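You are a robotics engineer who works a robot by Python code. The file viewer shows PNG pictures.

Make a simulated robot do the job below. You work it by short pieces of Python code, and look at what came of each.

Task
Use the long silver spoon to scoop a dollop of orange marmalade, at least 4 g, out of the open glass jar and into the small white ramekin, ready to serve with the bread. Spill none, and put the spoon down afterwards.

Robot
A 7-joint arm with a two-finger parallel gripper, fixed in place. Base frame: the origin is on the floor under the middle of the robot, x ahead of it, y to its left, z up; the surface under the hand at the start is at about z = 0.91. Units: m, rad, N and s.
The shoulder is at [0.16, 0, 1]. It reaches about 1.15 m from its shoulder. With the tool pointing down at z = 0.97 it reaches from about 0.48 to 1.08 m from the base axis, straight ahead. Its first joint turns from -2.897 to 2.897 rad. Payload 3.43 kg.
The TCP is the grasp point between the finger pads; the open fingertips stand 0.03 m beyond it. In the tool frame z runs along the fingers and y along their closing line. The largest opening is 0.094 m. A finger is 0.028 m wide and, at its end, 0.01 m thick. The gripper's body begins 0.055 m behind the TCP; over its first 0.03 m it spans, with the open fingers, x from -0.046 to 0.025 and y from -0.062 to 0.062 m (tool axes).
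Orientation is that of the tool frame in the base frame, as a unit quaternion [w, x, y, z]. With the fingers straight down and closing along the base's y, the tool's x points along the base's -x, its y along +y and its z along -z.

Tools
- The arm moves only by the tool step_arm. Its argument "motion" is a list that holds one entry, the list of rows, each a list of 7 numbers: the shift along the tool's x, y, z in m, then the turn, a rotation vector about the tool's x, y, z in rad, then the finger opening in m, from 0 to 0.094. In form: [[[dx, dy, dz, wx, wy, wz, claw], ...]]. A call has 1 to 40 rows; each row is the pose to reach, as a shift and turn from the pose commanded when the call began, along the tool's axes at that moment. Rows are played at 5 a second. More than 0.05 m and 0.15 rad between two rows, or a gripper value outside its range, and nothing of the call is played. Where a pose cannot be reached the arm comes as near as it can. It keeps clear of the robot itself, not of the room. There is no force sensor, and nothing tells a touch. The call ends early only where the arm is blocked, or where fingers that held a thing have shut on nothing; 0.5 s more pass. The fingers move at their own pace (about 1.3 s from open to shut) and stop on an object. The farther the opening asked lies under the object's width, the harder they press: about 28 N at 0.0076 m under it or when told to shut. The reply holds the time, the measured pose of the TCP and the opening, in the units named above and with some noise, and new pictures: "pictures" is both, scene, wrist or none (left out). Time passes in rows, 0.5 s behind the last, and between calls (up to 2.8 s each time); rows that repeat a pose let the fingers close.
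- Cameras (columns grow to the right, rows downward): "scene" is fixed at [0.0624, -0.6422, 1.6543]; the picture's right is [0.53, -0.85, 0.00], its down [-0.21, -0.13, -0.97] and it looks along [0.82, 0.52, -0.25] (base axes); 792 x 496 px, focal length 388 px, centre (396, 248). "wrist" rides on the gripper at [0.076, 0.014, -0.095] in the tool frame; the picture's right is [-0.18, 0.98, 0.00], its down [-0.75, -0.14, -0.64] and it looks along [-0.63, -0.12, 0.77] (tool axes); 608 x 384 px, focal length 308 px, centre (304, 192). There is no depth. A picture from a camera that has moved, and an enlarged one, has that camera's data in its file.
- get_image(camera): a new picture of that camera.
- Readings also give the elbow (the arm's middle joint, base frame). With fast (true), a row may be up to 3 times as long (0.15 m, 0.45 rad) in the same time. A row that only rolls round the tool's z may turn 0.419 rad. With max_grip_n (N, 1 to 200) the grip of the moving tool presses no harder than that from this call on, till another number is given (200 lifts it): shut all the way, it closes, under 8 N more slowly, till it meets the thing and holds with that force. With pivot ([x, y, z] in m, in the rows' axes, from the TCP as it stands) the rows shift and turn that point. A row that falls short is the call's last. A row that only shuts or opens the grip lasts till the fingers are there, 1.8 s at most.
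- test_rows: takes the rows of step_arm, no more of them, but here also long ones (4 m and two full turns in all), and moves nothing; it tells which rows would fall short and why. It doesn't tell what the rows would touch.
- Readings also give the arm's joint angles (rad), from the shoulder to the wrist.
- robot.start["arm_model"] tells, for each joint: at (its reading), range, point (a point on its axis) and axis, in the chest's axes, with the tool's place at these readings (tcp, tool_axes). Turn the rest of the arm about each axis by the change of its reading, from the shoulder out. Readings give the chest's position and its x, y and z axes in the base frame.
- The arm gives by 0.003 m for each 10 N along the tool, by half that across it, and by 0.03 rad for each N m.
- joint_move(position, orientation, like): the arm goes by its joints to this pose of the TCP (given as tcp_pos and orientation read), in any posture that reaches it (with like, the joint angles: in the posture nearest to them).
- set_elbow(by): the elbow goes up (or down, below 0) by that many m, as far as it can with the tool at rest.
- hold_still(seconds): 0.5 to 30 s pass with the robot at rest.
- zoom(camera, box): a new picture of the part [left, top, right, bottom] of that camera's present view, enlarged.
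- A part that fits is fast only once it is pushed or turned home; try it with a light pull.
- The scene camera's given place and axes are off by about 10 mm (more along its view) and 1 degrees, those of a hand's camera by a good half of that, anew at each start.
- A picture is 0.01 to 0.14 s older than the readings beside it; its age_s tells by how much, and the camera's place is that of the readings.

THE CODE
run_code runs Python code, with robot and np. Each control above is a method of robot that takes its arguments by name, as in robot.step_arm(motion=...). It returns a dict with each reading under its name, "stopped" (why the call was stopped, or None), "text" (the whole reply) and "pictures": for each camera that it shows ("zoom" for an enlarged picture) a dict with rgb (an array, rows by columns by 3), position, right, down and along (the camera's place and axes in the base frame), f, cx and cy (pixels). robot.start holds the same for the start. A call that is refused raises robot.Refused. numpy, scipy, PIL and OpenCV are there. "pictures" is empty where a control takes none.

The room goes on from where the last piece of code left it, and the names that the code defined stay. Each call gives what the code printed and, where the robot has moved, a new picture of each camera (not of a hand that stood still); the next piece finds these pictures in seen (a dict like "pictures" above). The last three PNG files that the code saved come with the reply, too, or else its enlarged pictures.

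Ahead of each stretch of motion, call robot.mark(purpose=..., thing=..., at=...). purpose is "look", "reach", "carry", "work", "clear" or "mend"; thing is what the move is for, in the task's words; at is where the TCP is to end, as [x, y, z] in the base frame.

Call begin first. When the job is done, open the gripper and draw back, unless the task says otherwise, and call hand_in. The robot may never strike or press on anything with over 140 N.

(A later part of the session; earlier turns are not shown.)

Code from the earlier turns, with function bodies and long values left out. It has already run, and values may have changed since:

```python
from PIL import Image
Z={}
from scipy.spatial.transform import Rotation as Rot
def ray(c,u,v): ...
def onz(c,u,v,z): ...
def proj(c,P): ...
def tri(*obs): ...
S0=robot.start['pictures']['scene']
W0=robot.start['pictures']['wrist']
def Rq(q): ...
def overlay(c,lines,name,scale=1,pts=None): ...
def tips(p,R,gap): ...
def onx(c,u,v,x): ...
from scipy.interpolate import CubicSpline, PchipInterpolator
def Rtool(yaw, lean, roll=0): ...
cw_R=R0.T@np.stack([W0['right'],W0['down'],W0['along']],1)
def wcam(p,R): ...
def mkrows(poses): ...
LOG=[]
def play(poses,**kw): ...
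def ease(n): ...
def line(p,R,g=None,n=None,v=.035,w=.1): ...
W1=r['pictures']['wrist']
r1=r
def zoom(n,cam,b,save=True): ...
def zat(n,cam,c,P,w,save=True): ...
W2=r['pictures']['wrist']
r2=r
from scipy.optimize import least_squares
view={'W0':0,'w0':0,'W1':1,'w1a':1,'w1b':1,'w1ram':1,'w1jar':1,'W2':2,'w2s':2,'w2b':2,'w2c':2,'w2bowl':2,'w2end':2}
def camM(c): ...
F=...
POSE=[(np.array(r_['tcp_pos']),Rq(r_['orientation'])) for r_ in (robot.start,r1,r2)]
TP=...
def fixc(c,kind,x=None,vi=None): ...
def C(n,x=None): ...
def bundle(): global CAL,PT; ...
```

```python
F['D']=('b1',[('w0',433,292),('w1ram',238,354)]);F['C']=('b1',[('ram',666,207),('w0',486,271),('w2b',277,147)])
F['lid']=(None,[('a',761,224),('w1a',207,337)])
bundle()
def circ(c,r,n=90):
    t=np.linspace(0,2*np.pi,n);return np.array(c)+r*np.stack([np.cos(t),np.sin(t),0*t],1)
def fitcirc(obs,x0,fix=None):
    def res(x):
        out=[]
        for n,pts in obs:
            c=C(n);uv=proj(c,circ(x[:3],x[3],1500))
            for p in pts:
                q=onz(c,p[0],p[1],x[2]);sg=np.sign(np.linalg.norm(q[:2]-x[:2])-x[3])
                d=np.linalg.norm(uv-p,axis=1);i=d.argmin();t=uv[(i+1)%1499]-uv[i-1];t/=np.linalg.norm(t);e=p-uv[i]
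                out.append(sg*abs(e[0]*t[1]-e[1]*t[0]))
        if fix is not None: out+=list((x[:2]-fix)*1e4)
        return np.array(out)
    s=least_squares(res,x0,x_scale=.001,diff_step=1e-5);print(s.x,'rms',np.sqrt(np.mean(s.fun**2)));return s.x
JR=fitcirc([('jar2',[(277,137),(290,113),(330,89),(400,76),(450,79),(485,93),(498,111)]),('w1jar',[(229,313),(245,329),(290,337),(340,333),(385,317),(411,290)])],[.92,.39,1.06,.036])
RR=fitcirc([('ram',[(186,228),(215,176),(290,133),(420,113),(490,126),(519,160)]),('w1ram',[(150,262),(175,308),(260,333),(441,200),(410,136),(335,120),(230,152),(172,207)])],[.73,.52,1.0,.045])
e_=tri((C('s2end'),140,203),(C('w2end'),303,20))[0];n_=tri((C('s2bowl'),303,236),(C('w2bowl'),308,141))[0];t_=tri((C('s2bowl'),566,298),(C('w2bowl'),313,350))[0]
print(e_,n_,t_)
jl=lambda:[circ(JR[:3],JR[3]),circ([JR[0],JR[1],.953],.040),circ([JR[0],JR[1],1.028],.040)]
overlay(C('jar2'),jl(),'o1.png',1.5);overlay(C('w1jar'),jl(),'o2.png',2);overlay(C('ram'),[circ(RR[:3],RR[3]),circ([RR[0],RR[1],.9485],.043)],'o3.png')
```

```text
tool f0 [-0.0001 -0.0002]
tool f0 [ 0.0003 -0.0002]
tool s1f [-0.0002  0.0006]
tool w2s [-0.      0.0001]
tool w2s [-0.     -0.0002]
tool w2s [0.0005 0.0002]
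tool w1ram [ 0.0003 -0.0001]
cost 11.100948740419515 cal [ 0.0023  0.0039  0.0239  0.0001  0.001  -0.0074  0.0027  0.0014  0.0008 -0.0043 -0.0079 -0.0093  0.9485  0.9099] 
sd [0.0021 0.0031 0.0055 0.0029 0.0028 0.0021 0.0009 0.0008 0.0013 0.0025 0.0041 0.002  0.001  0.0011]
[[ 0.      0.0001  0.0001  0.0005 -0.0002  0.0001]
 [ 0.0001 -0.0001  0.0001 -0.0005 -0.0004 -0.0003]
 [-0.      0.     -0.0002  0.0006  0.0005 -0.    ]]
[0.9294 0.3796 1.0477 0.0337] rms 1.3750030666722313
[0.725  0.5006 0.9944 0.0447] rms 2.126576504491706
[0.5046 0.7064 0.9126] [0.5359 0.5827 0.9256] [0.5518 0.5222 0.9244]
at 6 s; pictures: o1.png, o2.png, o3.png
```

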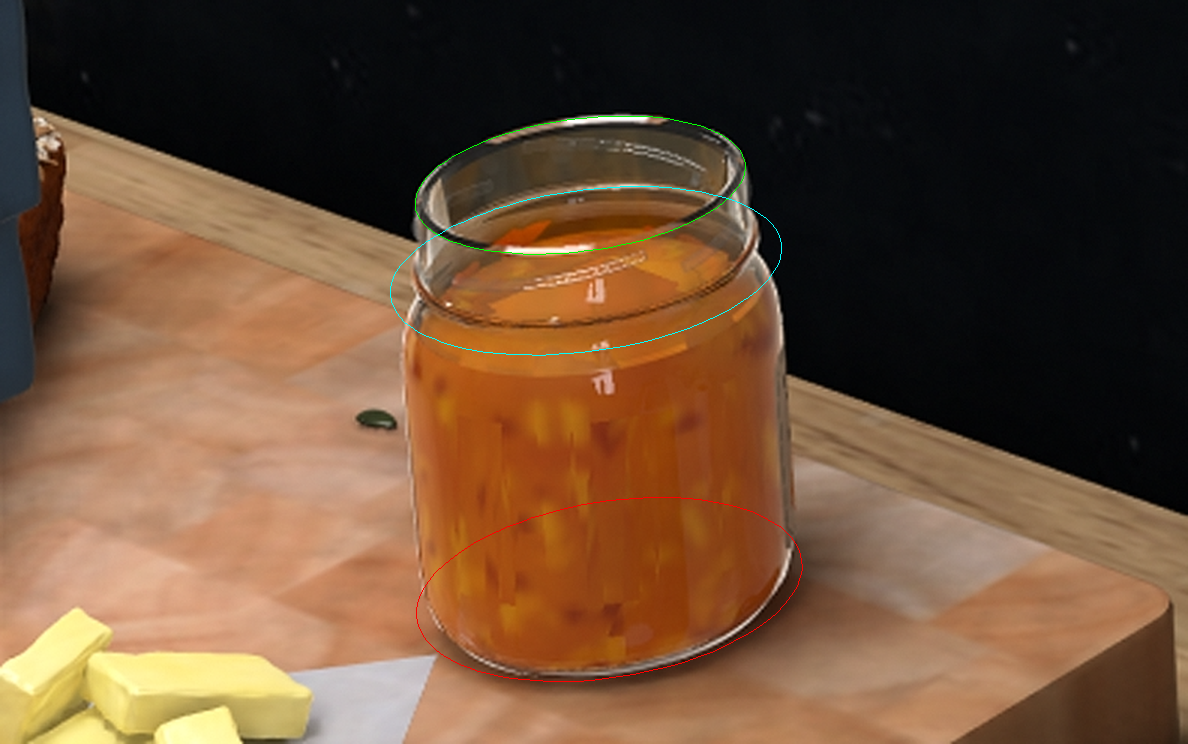

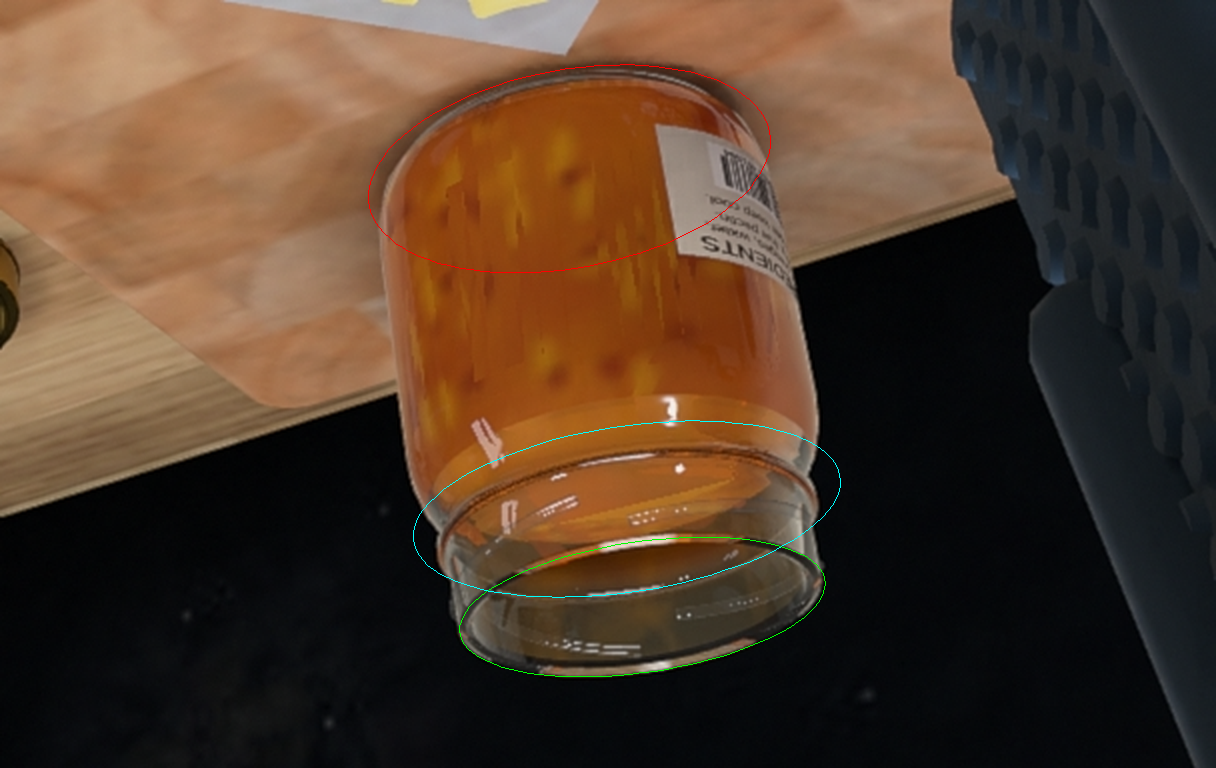

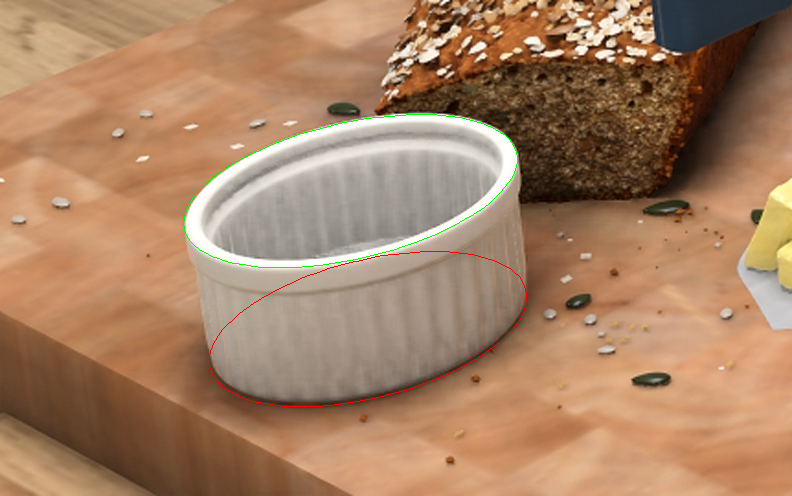

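```python
sd_=(n_-e_)*[1,1,0];sd_/=np.linalg.norm(sd_);ld_=np.cross([0,0,1],sd_);O_=np.array([e_[0],e_[1],.91])
YAW0=np.degrees(np.arctan2(sd_[1],sd_[0]));print('yaw',YAW0)
B_=np.stack([sd_,ld_,[0,0,1]],1)
loc=lambda P:B_.T@(P-O_)
def onlat(c,u,v,l):
    p,d=ray(c,u,v);p=loc(p);d=B_.T@d;return p+d*(l-p[1])/d[1]
ws=np.array([[0,.006],[.01,.007],[.05,.0065],[.1,.004],[.127,.0035]]);zs=np.array([[0,.003],[.1,.018],[.127,.0156]])
for it in range(4):
    far=[];near=[];bot=[]
    for L,sg,pts in [(far,1,[(180,191),(230,210),(300,221),(400,229),(500,236),(560,241),(600,247),(635,257)]),(near,-1,[(140,231),(160,238),(230,250),(300,252),(400,251),(500,252),(555,254),(600,273)]),(bot,-1,[(140,238),(200,254),(300,260),(400,259),(500,259),(555,262),(598,279)])]:
        for u,v in pts:
            q=onlat(C('s2end'),u,v,0)
            for _ in range(3): q=onlat(C('s2end'),u,v,sg*np.interp(q[0],*ws.T))
            L.append(q)
    far=np.array(far);near=np.array(near);ss=np.linspace(0,.127,14)
    zs=np.stack([ss,(np.interp(ss,far[:,0],far[:,2])+np.interp(ss,near[:,0],near[:,2]))/2],1)
    E=[]
    for n,l,r_ in [('w2end',(262,40),(343,40)),('w2end',(249,75),(353,70)),('w2end',(254,150),(354,145)),('w2end',(266,260),(354,255)),('w2end',(278,383),(354,378)),('w2s',(270,170),(290,169)),('w2bowl',(278,3),(326,0)),('w2bowl',(286,100),(329,98)),('w2bowl',(284,138),(334,136))]:
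        qq=[]
        for u,v in (l,r_):
            z=.01
            for _ in range(8): q=loc(onz(C(n),u,v,.91+z));z=.5*z+.5*np.interp(q[0],*zs.T)
            qq.append(q)
        E.append([(qq[0][0]+qq[1][0])/2,abs(qq[0][1]-qq[1][1])/2,(qq[0][1]+qq[1][1])/2])
    E=np.array(E);ws=E[:,:2]
print('far',far,'\nnear',near,'\nbot',np.array(bot),'\nwidth',E)
print('bowl rim wrist',np.array([loc(onz(C('w2bowl'),u,v,.9245)) for u,v in [(240,152),(195,195),(179,236),(190,280),(230,328),(290,352),(345,346),(400,312),(432,260),(441,215),(425,172),(385,148)]]))
print('bowl rim scene',np.array([loc(onz(C('s2bowl'),u,v,.9245)) for u,v in [(285,246),(272,285),(300,325),(360,346),(450,341),(530,320),(570,292),(575,265),(540,233),(480,219),(400,217),(340,224)]]))
```

```text
yaw -75.77258187992831
far [[ 0.0033  0.0046  0.0024]
 [ 0.014   0.0061 -0.0005]
 [ 0.0337  0.0056  0.0017]
 [ 0.0624  0.0047  0.0067]
 [ 0.0912  0.0034  0.0123]
 [ 0.1078  0.003   0.0151]
 [ 0.1182  0.003   0.0161]
 [ 0.1263  0.0034  0.0154]] 
near [[ 0.005  -0.0049  0.    ]
 [ 0.0121 -0.0061  0.0008]
 [ 0.0305 -0.0057  0.0019]
 [ 0.049  -0.0052  0.0052]
 [ 0.0749 -0.0042  0.0104]
 [ 0.1    -0.003   0.015 ]
 [ 0.1144 -0.0029  0.0176]
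 [ 0.1262 -0.0034  0.0164]] 
bot [[ 0.0043 -0.0047 -0.0018]
 [ 0.0222 -0.006  -0.0006]
 [ 0.0486 -0.0052  0.0034]
 [ 0.0745 -0.0042  0.0086]
 [ 0.0997 -0.003   0.0134]
 [ 0.114  -0.0029  0.0158]
 [ 0.1253 -0.0034  0.0149]] 
width [[ 0.004   0.0046  0.0006]
 [ 0.0082  0.0061  0.0002]
 [ 0.0181  0.0061  0.0002]
 [ 0.033   0.0057  0.0002]
 [ 0.0506  0.0052  0.0001]
 [ 0.0714  0.0044 -0.    ]
 [ 0.099   0.003   0.0002]
 [ 0.1166  0.0029  0.0002]
 [ 0.1264  0.0034  0.0002]]
bowl rim wrist [[ 0.1305 -0.0094  0.0145]
 [ 0.1402 -0.0164  0.0145]
 [ 0.1507 -0.0195  0.0145]
 [ 0.1633 -0.0188  0.0145]
 [ 0.1789 -0.0136  0.0145]
 [ 0.1883 -0.0044  0.0145]
 [ 0.188   0.0046  0.0145]
 [ 0.1787  0.0134  0.0145]
 [ 0.1639  0.0181  0.0145]
 [ 0.1514  0.0192  0.0145]
 [ 0.1397  0.0166  0.0145]
 [ 0.1328  0.0108  0.0145]]
bowl rim scene [[ 0.1256 -0.0023  0.0145]
 [ 0.1345 -0.012   0.0145]
 [ 0.1505 -0.0194  0.0145]
 [ 0.1667 -0.0205  0.0145]
 [ 0.1809 -0.0142  0.0145]
 [ 0.1893 -0.0048  0.0145]
 [ 0.1888  0.004   0.0145]
 [ 0.1824  0.0105  0.0145]
 [ 0.1674  0.016   0.0145]
 [ 0.1527  0.0157  0.0145]
 [ 0.1378  0.0113  0.0145]
 [ 0.1291  0.0061  0.0145]]
at 6 s; pictures: none, as the robot has not moved
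```

```python
LEAN=19
Rg=Rtool(YAW0,LEAN)
corner=O_+B_@np.array([.052,.0001,.0005])
Pg=corner-Rg@np.array([.014,0,.03]);print(Pg)
robot.mark(purpose='reach',thing='long silver spoon',at=[float(x) for x in Pg])
Ppre=Pg-Rg[:,2]*.018
ps=line(Ppre,Rg,g=.032,v=.035)
print(robot.test_rows(motion=[mkrows(ps+[(Pg,Rg,.032)])])['text'])
r3=play(ps,pictures='both')
POSE.append((np.array(r3['tcp_pos']),Rq(r3['orientation'])))
zoom('w3s','wrist',[170,60,420,218]);zoom('s3','scene',[85,355,165,405]);
```

```text
[0.5183 0.6527 0.9434]
every row is in reach
t 8.1 stopped None tcp [0.5188, 0.6565, 0.9618] err [ 0.002  -0.0018  0.0014] [-0.0019 -0.0026  0.0038] gap 0.0314 q [-1.0, 0.803, 0.23, 1.25, -0.37, 1.395, 2.623]
at 8 s; pictures: scene, wrist, w3s.png, s3.png
```

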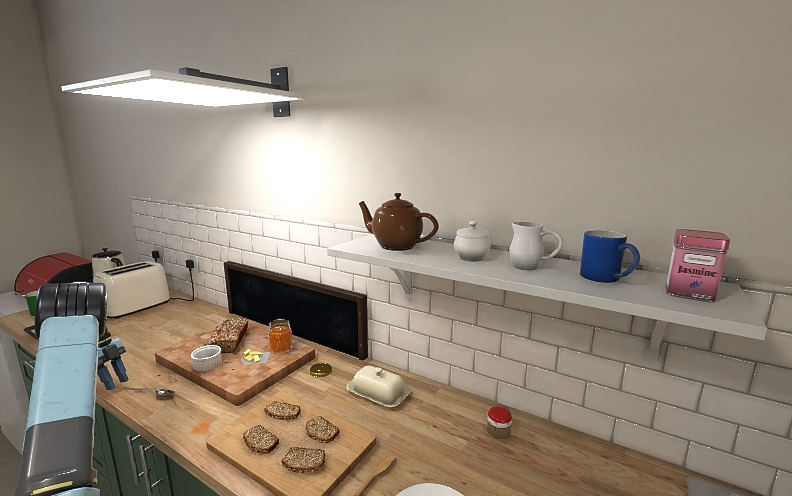

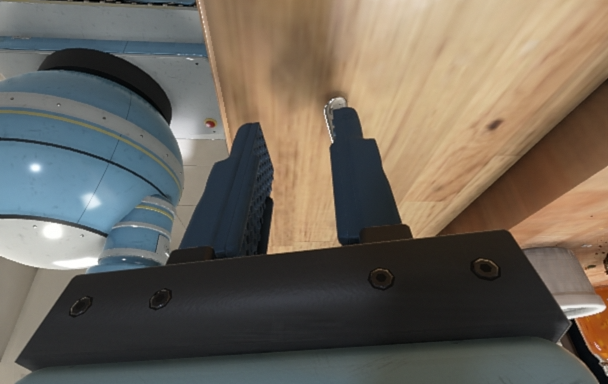

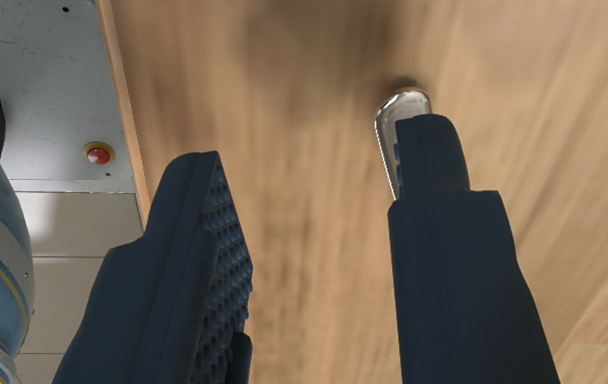

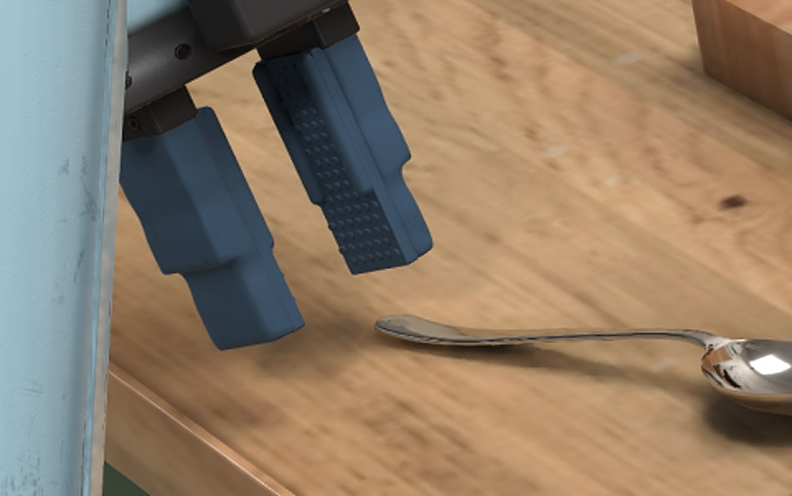

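```python
print(r3['text'])
Image.fromarray(np.hstack([r3['pictures']['scene']['rgb'][350:420,80:200],seen['scene']['rgb'][350:420,80:200]])).resize((1440,420),Image.LANCZOS).save('cmp.png')
zoom('s3b','scene',[95,360,185,416],save=False);zoom('w3b','wrist',[270,70,430,171])
overlay(C('s3b'),tips(*POSE[3],.0314)+[[e_,n_,t_]],'s3b.png',1.5)
```

```text
clock: 8.1
tcp_pos: [0.5188, 0.6565, 0.9618]
orientation: [0.132, 0.604, 0.779, -0.101]
finger_gap: 0.0314
joint angles: [-1.0, 0.803, 0.23, 1.25, -0.37, 1.395, 2.623]
elbow: [0.3597, 0.3321, 1.3159]
joints allow a turn about the tool's z of: [1.222, -6.109]
chest position: [0.1605, -0.0002, 0.9988]
chest axes: [[1.0, -0.0001, -0.0006], [0.0001, 1.0, -0.0001], [0.0006, 0.0001, 1.0]]
at 8 s; pictures: cmp.png, w3b.png, s3b.png
```

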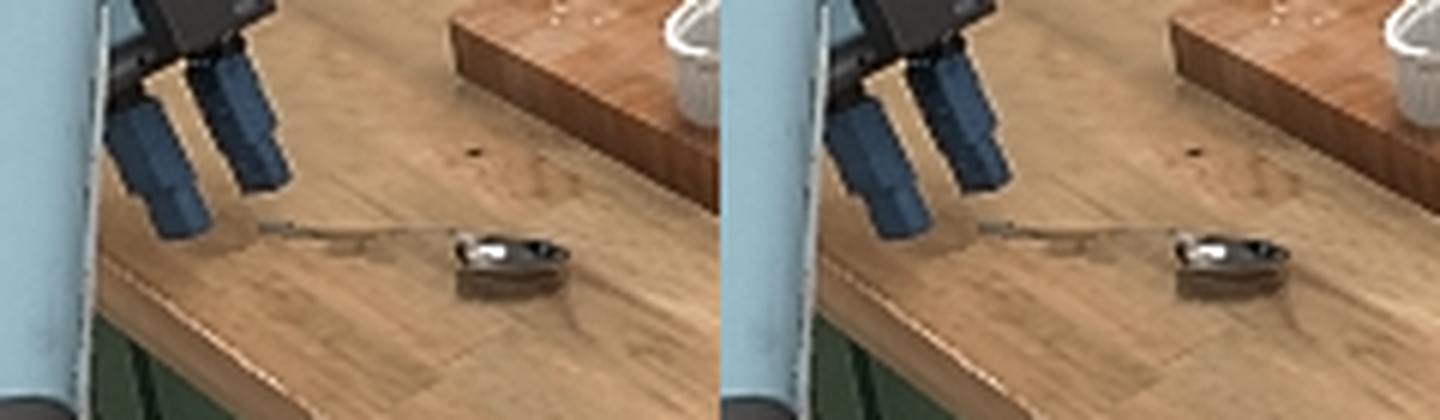

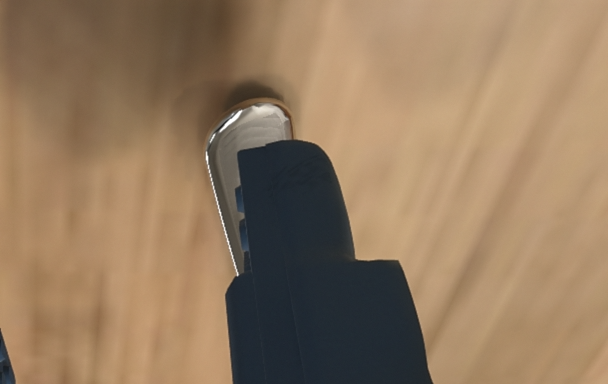

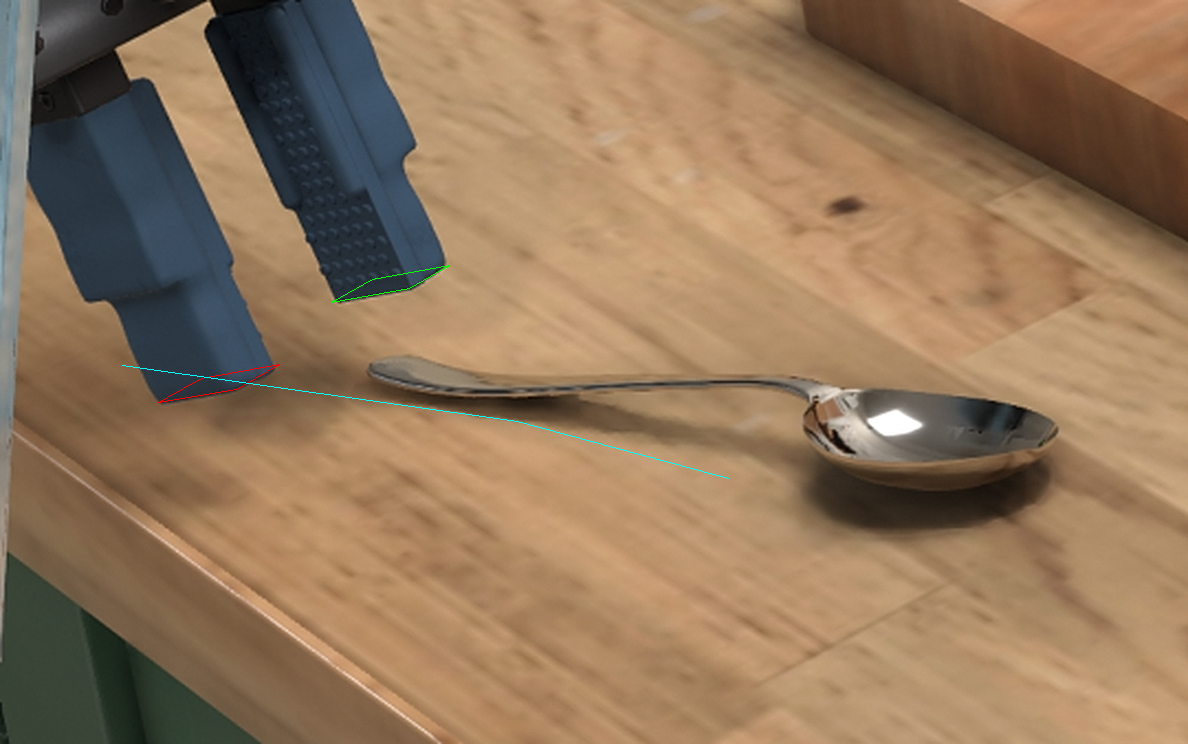

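```python
zoom('s3end','scene',[118,379,158,404]);zoom('s3bowl','scene',[140,381,180,406]);zoom('w3c','wrist',[270,70,430,171])
print(Z['w3b']['position'],Z['w3c']['position'])
```

```text
[0.5083 0.7602 1.0258] [0.5083 0.7602 1.0258]
at 8 s; pictures: s3end.png, s3bowl.png, w3c.png
```

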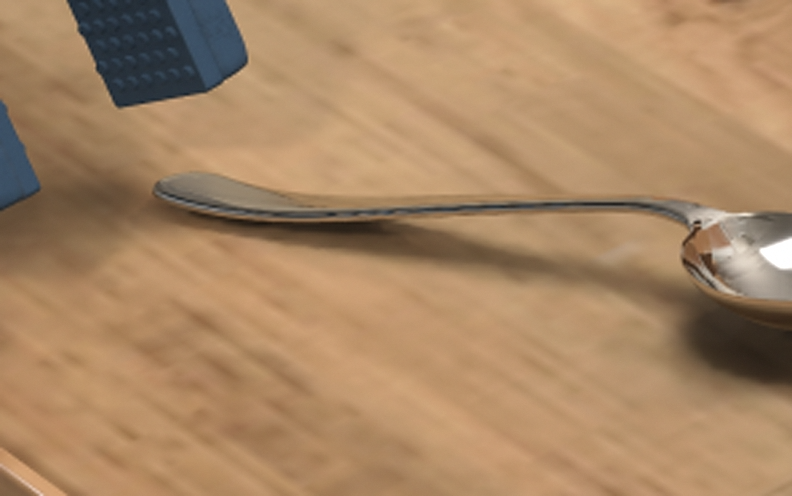

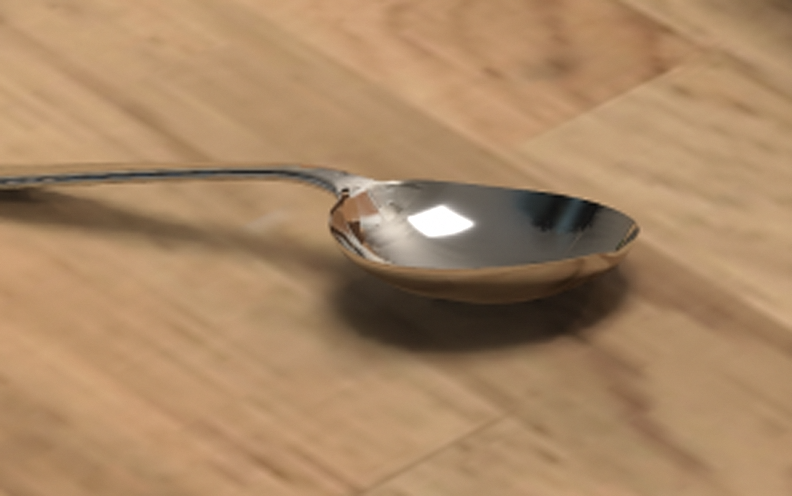

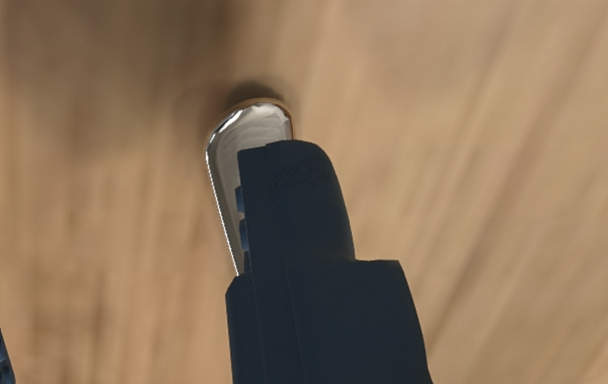

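```python
for k in ('w3s','w3b','w3c'): view[k]=3
Z['W3']=r3['pictures']['wrist'];view['W3']=3
F['knot']=('t',[('spoon',684,103),('w2s',503,176),('W3',494,124.5)])
TP+=[('s3end',3,(.014,.0157,.03),118,108,.001),('s3end',3,(-.014,.0157,.03),208,92,.001),('w3b',3,(.014,.0157,.03),237,149,.001),('w3s',3,(.014,-.0157,.03),218,150,.001)]
bundle()
SK=np.array([0,.01,.02,.035,.05,.075,.1,.11,.12,.127]);WK=np.array([.009,.02,.05,.075,.1,.117,.127])
def outline(sh):
    zk=sh[:10];wk=sh[10:17];sc,a,b,k,z0,m=sh[17:23]
    s=np.concatenate([.009*(1-np.cos(np.linspace(0,np.pi/2,20)))[:-1],np.linspace(.009,.127,150)])
    w=np.where(s<.009,wk[0]*np.sqrt(np.clip(1-(1-s/.009)**2,0,1)),PchipInterpolator(WK,wk)(np.maximum(s,.009)))
    z=CubicSpline(SK,zk,bc_type='natural')(s)
    t=np.linspace(0,2*np.pi,240);bs=sc+a*np.cos(t)
    return dict(L=np.stack([s,w,z],1),R=np.stack([s,-w,z],1),B=np.stack([bs,b*np.sin(t)*(1-k*np.cos(t)),z0+m*(bs-sc)],1))
def segd(uv,p):
    a=uv[:-1];d=uv[1:]-a;t=np.clip(((p-a)*d).sum(1)/((d*d).sum(1)+1e-12),0,1);e=p-a-d*t[:,None];n=np.linalg.norm(e,axis=1);i=n.argmin()
    return n[i]*np.sign(d[i,0]*e[i,1]-d[i,1]*e[i,0])
def spose(q): return np.array(q[:3]),Rot.from_euler('ZYX',q[3:6]).as_matrix()
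def sres(ol,p,R,obs):
    out=[]
    for n,k,pts in obs:
        uv=proj(C(n),p+ol[k]@R.T);out+=[segd(uv,np.array(x)+.5)/2 for x in pts]
    return out
obsA=[('s2end','L',[(150,197),(180,191),(230,210),(300,221),(400,229),(500,236),(560,241),(600,247),(630,256)]),
('s2end','R',[(130,222),(160,238),(230,250),(300,252),(400,251),(500,252),(555,254),(600,273)]),
('w2end','R',[(280,26),(262,42),(250,75),(254,150),(266,260),(278,383)]),('w2end','L',[(325,24),(343,40),(353,70),(354,145),(354,255),(354,378)]),
('w2s','R',[(270,170)]),('w2s','L',[(290,169)]),('w2bowl','R',[(278,3),(286,100),(284,138)]),('w2bowl','L',[(326,0),(329,98),(332,136)]),
('w2bowl','B',[(250,157),(205,190),(179,236),(190,280),(230,328),(290,352),(345,346),(400,312),(432,260),(441,215),(425,172),(385,150)]),
('s2bowl','B',[(285,246),(272,285),(300,325),(360,346),(450,341),(530,320),(570,292),(575,265),(540,233),(480,219),(400,217),(340,224)])]
obsB=[('s3end','L',[(170,176),(205,171),(260,187),(320,195),(420,196),(520,195),(620,195),(660,197),(700,206)]),
('s3end','R',[(156,192),(200,205),(280,212),(360,211),(460,206),(560,202),(620,202),(660,208),(688,221)]),
('w3b','R',[(230,114),(212,135),(207,158),(218,205),(237,272)]),('w3b','L',[(268,102),(286,111),(293,135)]),
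('s3bowl','B',[(338,200),(331,222),(350,249),(400,266),(480,268),(560,261),(620,250),(639,231),(615,210),(560,194),(480,185),(400,180)])]
sh0=np.array([.003,.002,.002,.003,.0055,.01,.0145,.016,.017,.0156, .0061,.0061,.0052,.0043,.003,.0029,.0034, .158,.0315,.019,.1,.0145,0])
def f(x):
    ol=outline(x[:23]);pa,Ra=spose([x[23],x[24],.91,x[25],0,x[26]]);pb,Rb=spose(x[27:33])
    return np.array(sres(ol,pa,Ra,obsA)+sres(ol,pb,Rb,obsB)+list((x[:17]-sh0[:17])/.0015)+[(x[29]-.9104)/.0005,x[31]/.005])
x0=np.concatenate([sh0,[e_[0],e_[1],np.radians(YAW0),0],[.533,.65,.91,np.radians(-65),0,-.15]])
s=least_squares(f,x0,x_scale=.001,loss='soft_l1');SH=s.x[:23];print(s.cost,len(s.fun),SH,'\nA',s.x[23:25],np.degrees(s.x[25:27]),'\nB',s.x[27:30],np.degrees(s.x[30:33]))
print(np.sqrt(np.diag(np.linalg.inv(s.jac.T@s.jac)))[23:])
OL=outline(SH);pB,RB=spose(s.x[27:33]);qB=s.x[27:33].copy();qA=s.x[23:27].copy()
sl=lambda p,R:[p+OL[k]@R.T for k in 'LRB']
overlay(C('s3b'),sl(pB,RB),'o1.png',1.5);overlay(C('w3s'),sl(pB,RB),'o2.png',1.5)
```

```text
tool f0 [-0.0002 -0.0001]
tool f0 [ 0.0003 -0.0001]
tool s1f [0.0001 0.0007]
tool w2s [0.0003 0.0001]
tool w2s [ 0.0004 -0.0003]
tool w2s [0.0008 0.0002]
tool w1ram [ 0.0005 -0.0003]
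tool s3end [-0.0008  0.    ]
tool s3end [-0.0002 -0.0001]
tool w3b [-0.0014  0.0005]
tool w3s [-0.0002  0.    ]
cost 13.732045365004302 cal [ 0.0035  0.0042  0.0242  0.0005 -0.0002 -0.0071  0.0019  0.002   0.0006 -0.0029 -0.0057 -0.0091  0.9487  0.91  ] 
sd [0.0019 0.0026 0.0047 0.0026 0.0025 0.0019 0.0008 0.0007 0.0011 0.0023 0.0036 0.0017 0.0008 0.0009]
[[ 0.      0.0001  0.0001  0.0004 -0.0002  0.0001]
 [ 0.      0.      0.0002 -0.0003 -0.0005 -0.0001]
 [ 0.0001  0.0001 -0.0005  0.0009  0.0006  0.    ]
 [-0.0003 -0.0002  0.0001 -0.0002  0.0001 -0.0002]]
63.16140992077366 118 [ 0.0029  0.0009  0.001   0.0025  0.0052  0.01    0.0146  0.0163  0.0167  0.0157  0.0062  0.0059  0.0052  0.0038  0.0029  0.0026  0.0033  0.1584
  0.0302  0.0196  0.0425  0.0139 -0.0154] 
A [0.5045 0.7065] [-76.0538  -2.3686] 
B [0.5374 0.6574 0.9113] [-72.9223   0.512  -16.9386]
[0.0001 0.0002 0.0022 0.0176 0.0002 0.0004 0.0003 0.0043 0.0045 0.0163]
at 8 s; pictures: o1.png, o2.png
```

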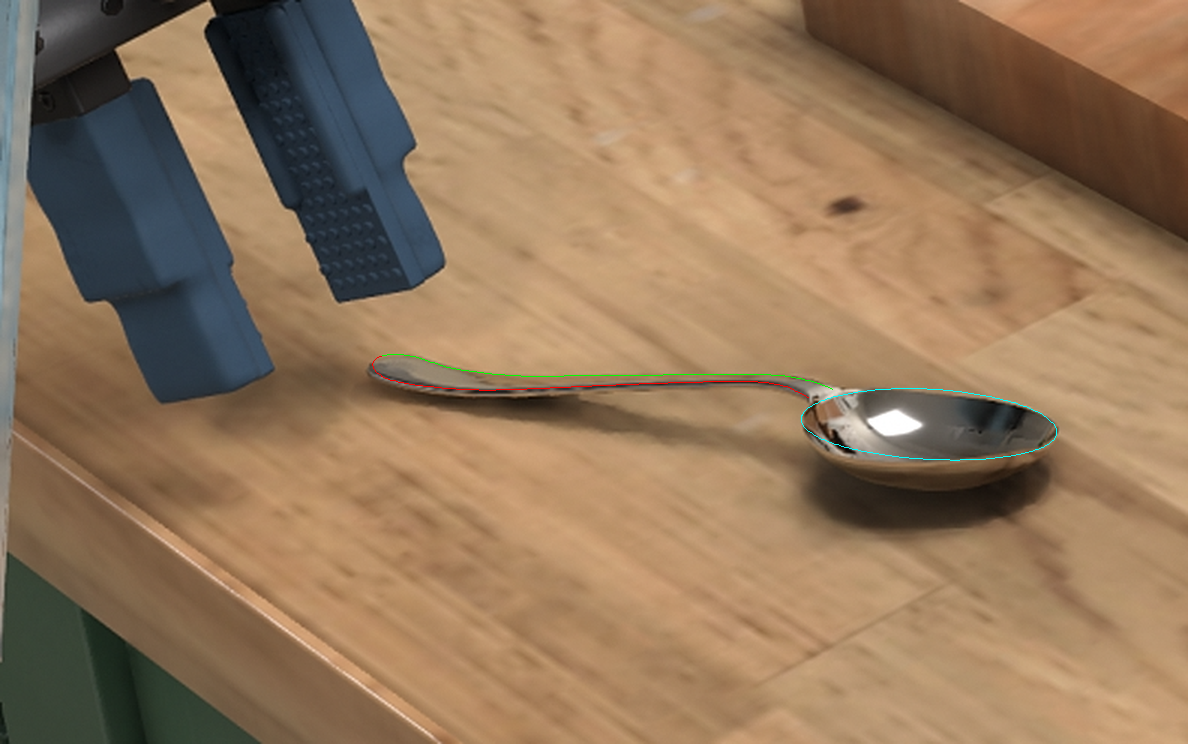

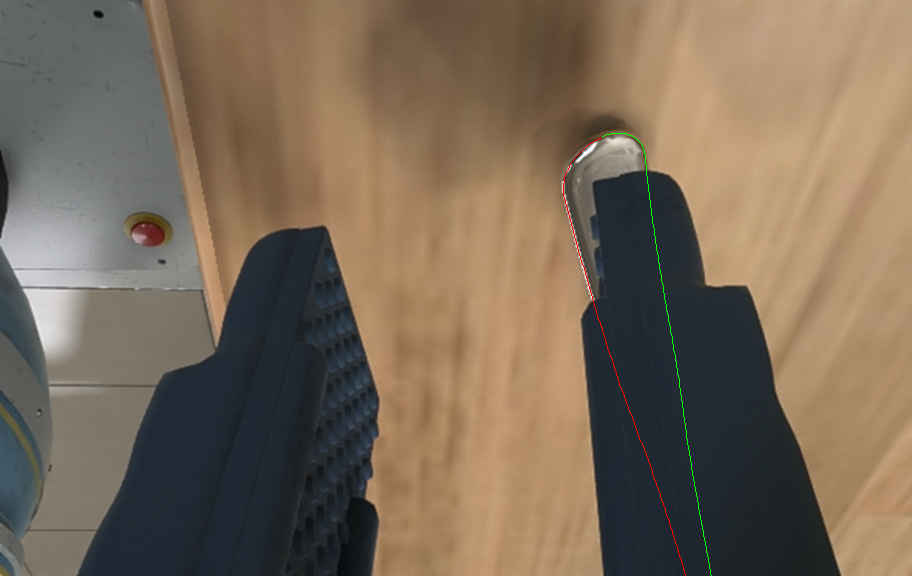

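```python
def spt(p,R,s): return p+R@np.array([s,0,float(CubicSpline(SK,SH[:10],bc_type='natural')(s))-.001])
a_,b_=spt(pB,RB,.056),spt(pB,RB,.08);print(a_,b_)
yaw=np.degrees(np.arctan2(*(b_-a_)[[1,0]]));print(yaw)
Rg=Rtool(-71,LEAN,-7)
Pg=np.array([a_[0],a_[1],.912])-Rg@np.array([.014,0,.03]);print(Pg)
robot.mark(purpose='mend',thing='long silver spoon',at=[float(x) for x in Pg-Rg[:,2]*.018])
r4=play(line(Pg-Rg[:,2]*.018,Rg,g=.028,n=7),pictures='both')
POSE.append((np.array(r4['tcp_pos']),Rq(r4['orientation'])))
zoom('w4s','wrist',[170,40,420,198],save=False);zoom('s4','scene',[105,360,195,416],save=False)
overlay(C('s4'),sl(pB,RB)+tips(*POSE[4],r4['finger_gap']),'o1.png',1.5);overlay(C('w4s'),sl(pB,RB),'o2.png',1.5)
```

```text
[0.5554 0.6043 0.9159] [0.5637 0.5817 0.92  ]
-69.73525350920578
[0.5603 0.6023 0.9447]
t 9.8 stopped None tcp [0.5607, 0.6075, 0.9624] err [ 0.0004 -0.0011  0.0008] [-0.0013 -0.002  -0.0054] gap 0.0289 q [-0.892, 0.787, 0.253, 1.288, -0.337, 1.422, 2.433]
at 10 s; pictures: scene, wrist, o1.png, o2.png
```

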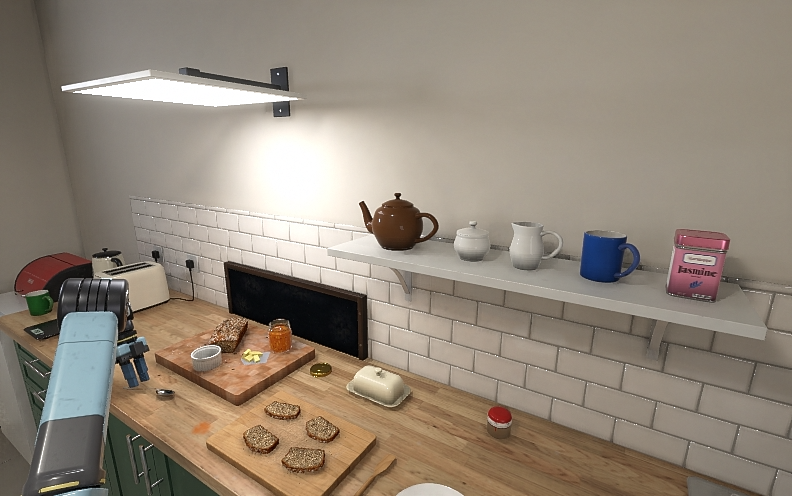

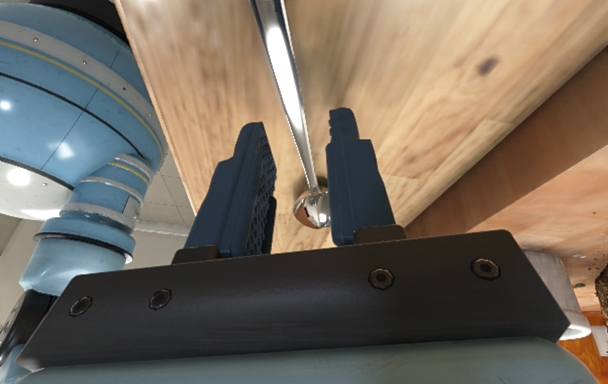

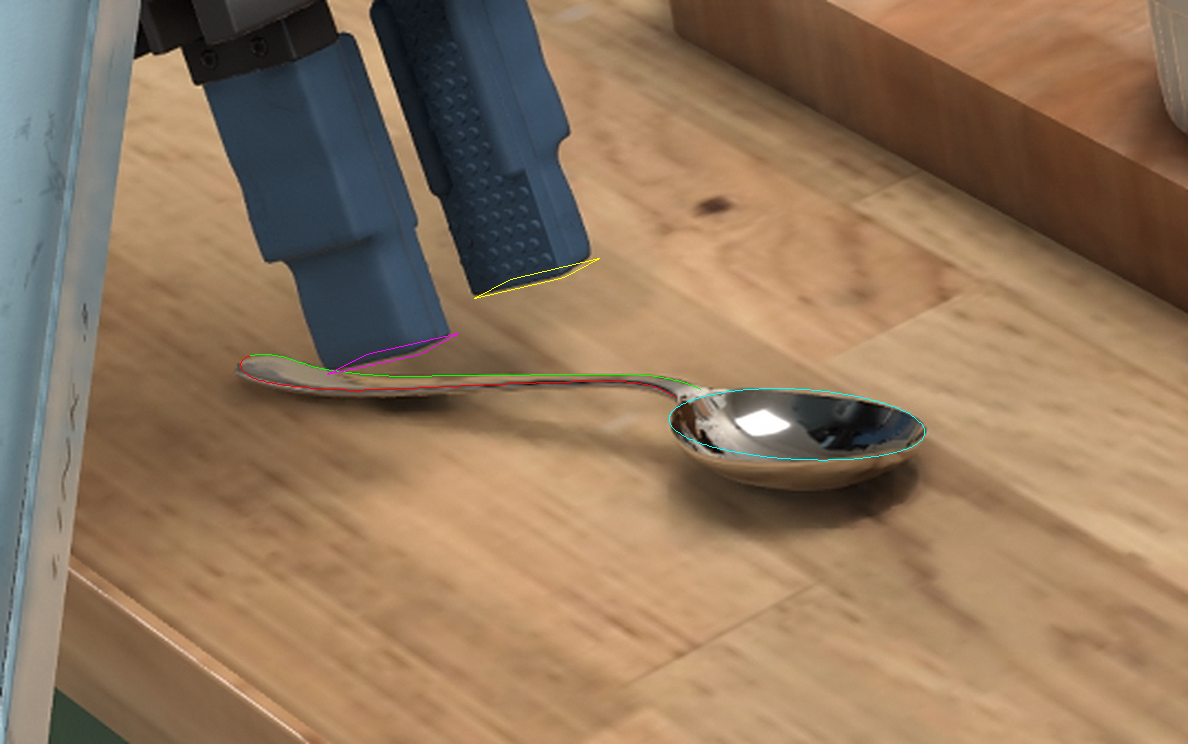

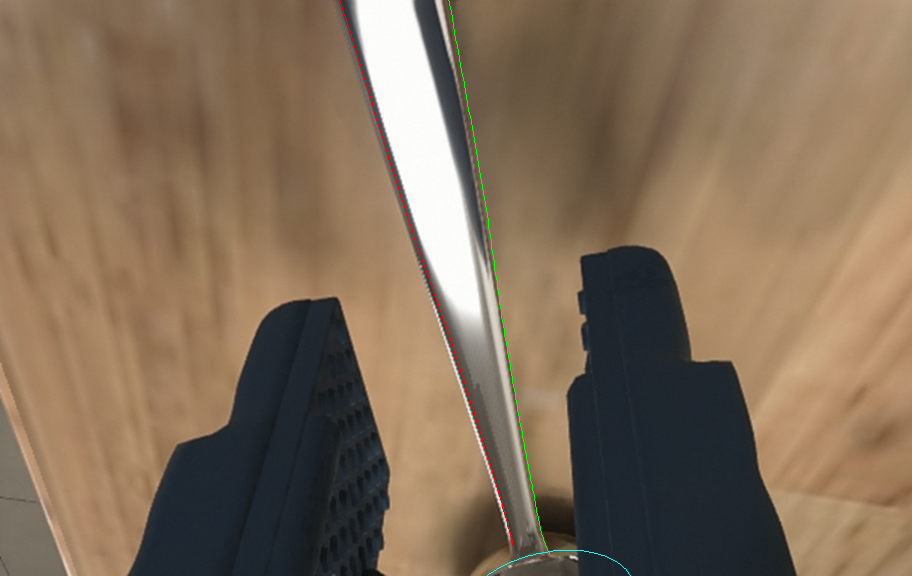

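```python
Pg2=Pg+np.array([-.0006,.0003,-.0005])
robot.mark(purpose='reach',thing='long silver spoon',at=[float(x) for x in Pg2])
ps=line(Pg2,Rg,g=.02,n=4);ps=[(p,R,.02) for p,R,g in ps]+[(Pg2,Rg,.02),(Pg2,Rg,0.)]
r5=play(ps,pictures='both')
POSE.append((np.array(r5['tcp_pos']),Rq(r5['orientation'])))
zoom('w5s','wrist',[170,20,420,178],save=False);zoom('s5','scene',[105,360,195,416],save=False)
overlay(C('s5'),sl(pB,RB)+tips(*POSE[5],r5['finger_gap']),'o1.png',1.5);overlay(C('w5s'),sl(pB,RB),'o2.png',1.5)
```

```text
t 11.6 stopped None tcp [0.5615, 0.6015, 0.9451] err [ 0.0018 -0.0011  0.0009] [-0.0032 -0.0006 -0.004 ] gap 0.0088 q [-0.888, 0.791, 0.248, 1.323, -0.339, 1.384, 2.436]
at 12 s; pictures: scene, wrist, o1.png, o2.png
```

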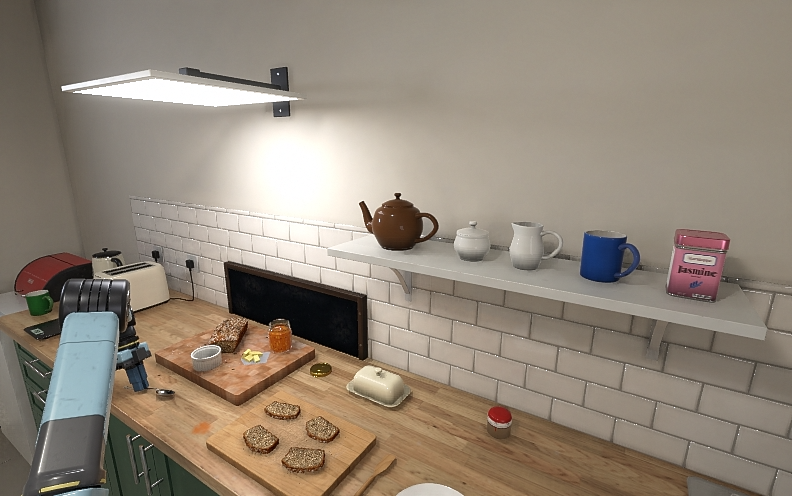

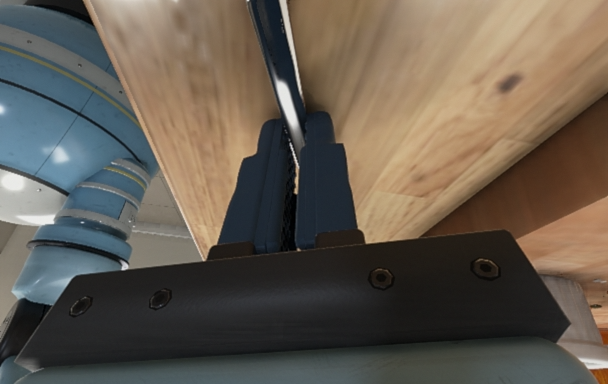

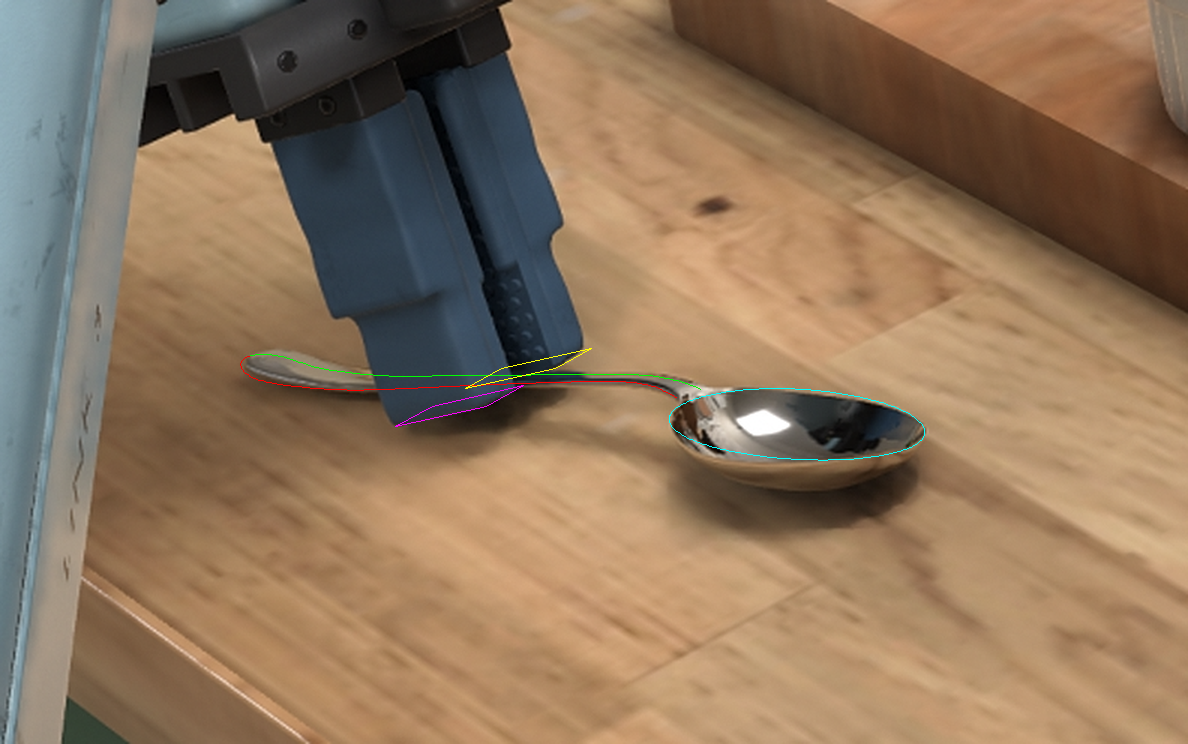

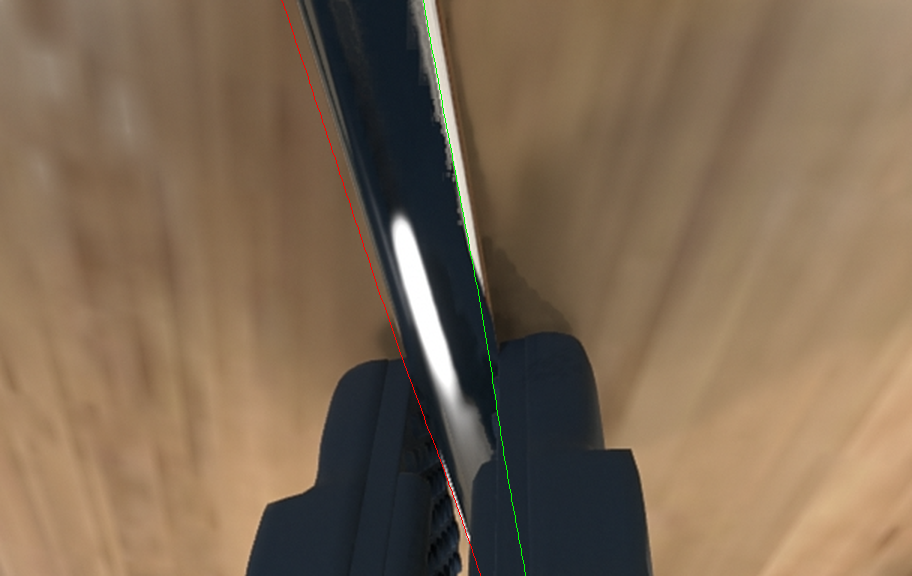

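```python
pT,RT=POSE[5];RT=Rot.from_rotvec([-.002,-.001,-.004]).as_matrix()@Rg
hand=dict(p=RT.T@(pB-pT),R=RT.T@RB)
BC=np.array([.158,0,.014])
def tool_for(bc,yaw,pitch,roll=0):
    Rs=Rot.from_euler('ZYX',[yaw,pitch,roll],degrees=True).as_matrix()
    R=Rs@hand['R'].T
    return np.array(bc)-R@(hand['p']+hand['R']@BC),R
pj,Rj=tool_for([JR[0],JR[1],1.095],-58,60);print(pj)
robot.mark(purpose='carry',thing='long silver spoon',at=[float(x) for x in pj])
r6=play(line(Pg2+[.008,-.003,.055],Rtool(-70,LEAN,-3),g=0.,n=6),pictures='both')
POSE.append((np.array(r6['tcp_pos']),Rq(r6['orientation'])))
def spoon_now(r=None):
    r=LOG[-1] if r is None else r
    p,R=np.array(r['tcp_pos']),Rq(r['orientation']);return p+R@hand['p'],R@hand['R']
zoom('w6s','wrist',[170,20,420,178],save=False);zat('s6','scene',S0,spt(*spoon_now(),.1),72,save=False)
overlay(C('s6'),sl(*spoon_now()),'o1.png',1.5);overlay(C('w6s'),sl(*spoon_now()),'o2.png',1.5)
```

```text
[0.9099 0.4038 1.1901]
t 13.1 stopped None tcp [0.5695, 0.5983, 0.9996] err [ 0.0018 -0.0013  0.0004] [-0.0046  0.0034 -0.0054] gap 0.0088 q [-0.887, 0.724, 0.251, 1.309, -0.374, 1.415, 2.428]
at 13 s; pictures: scene, wrist, o1.png, o2.png
```

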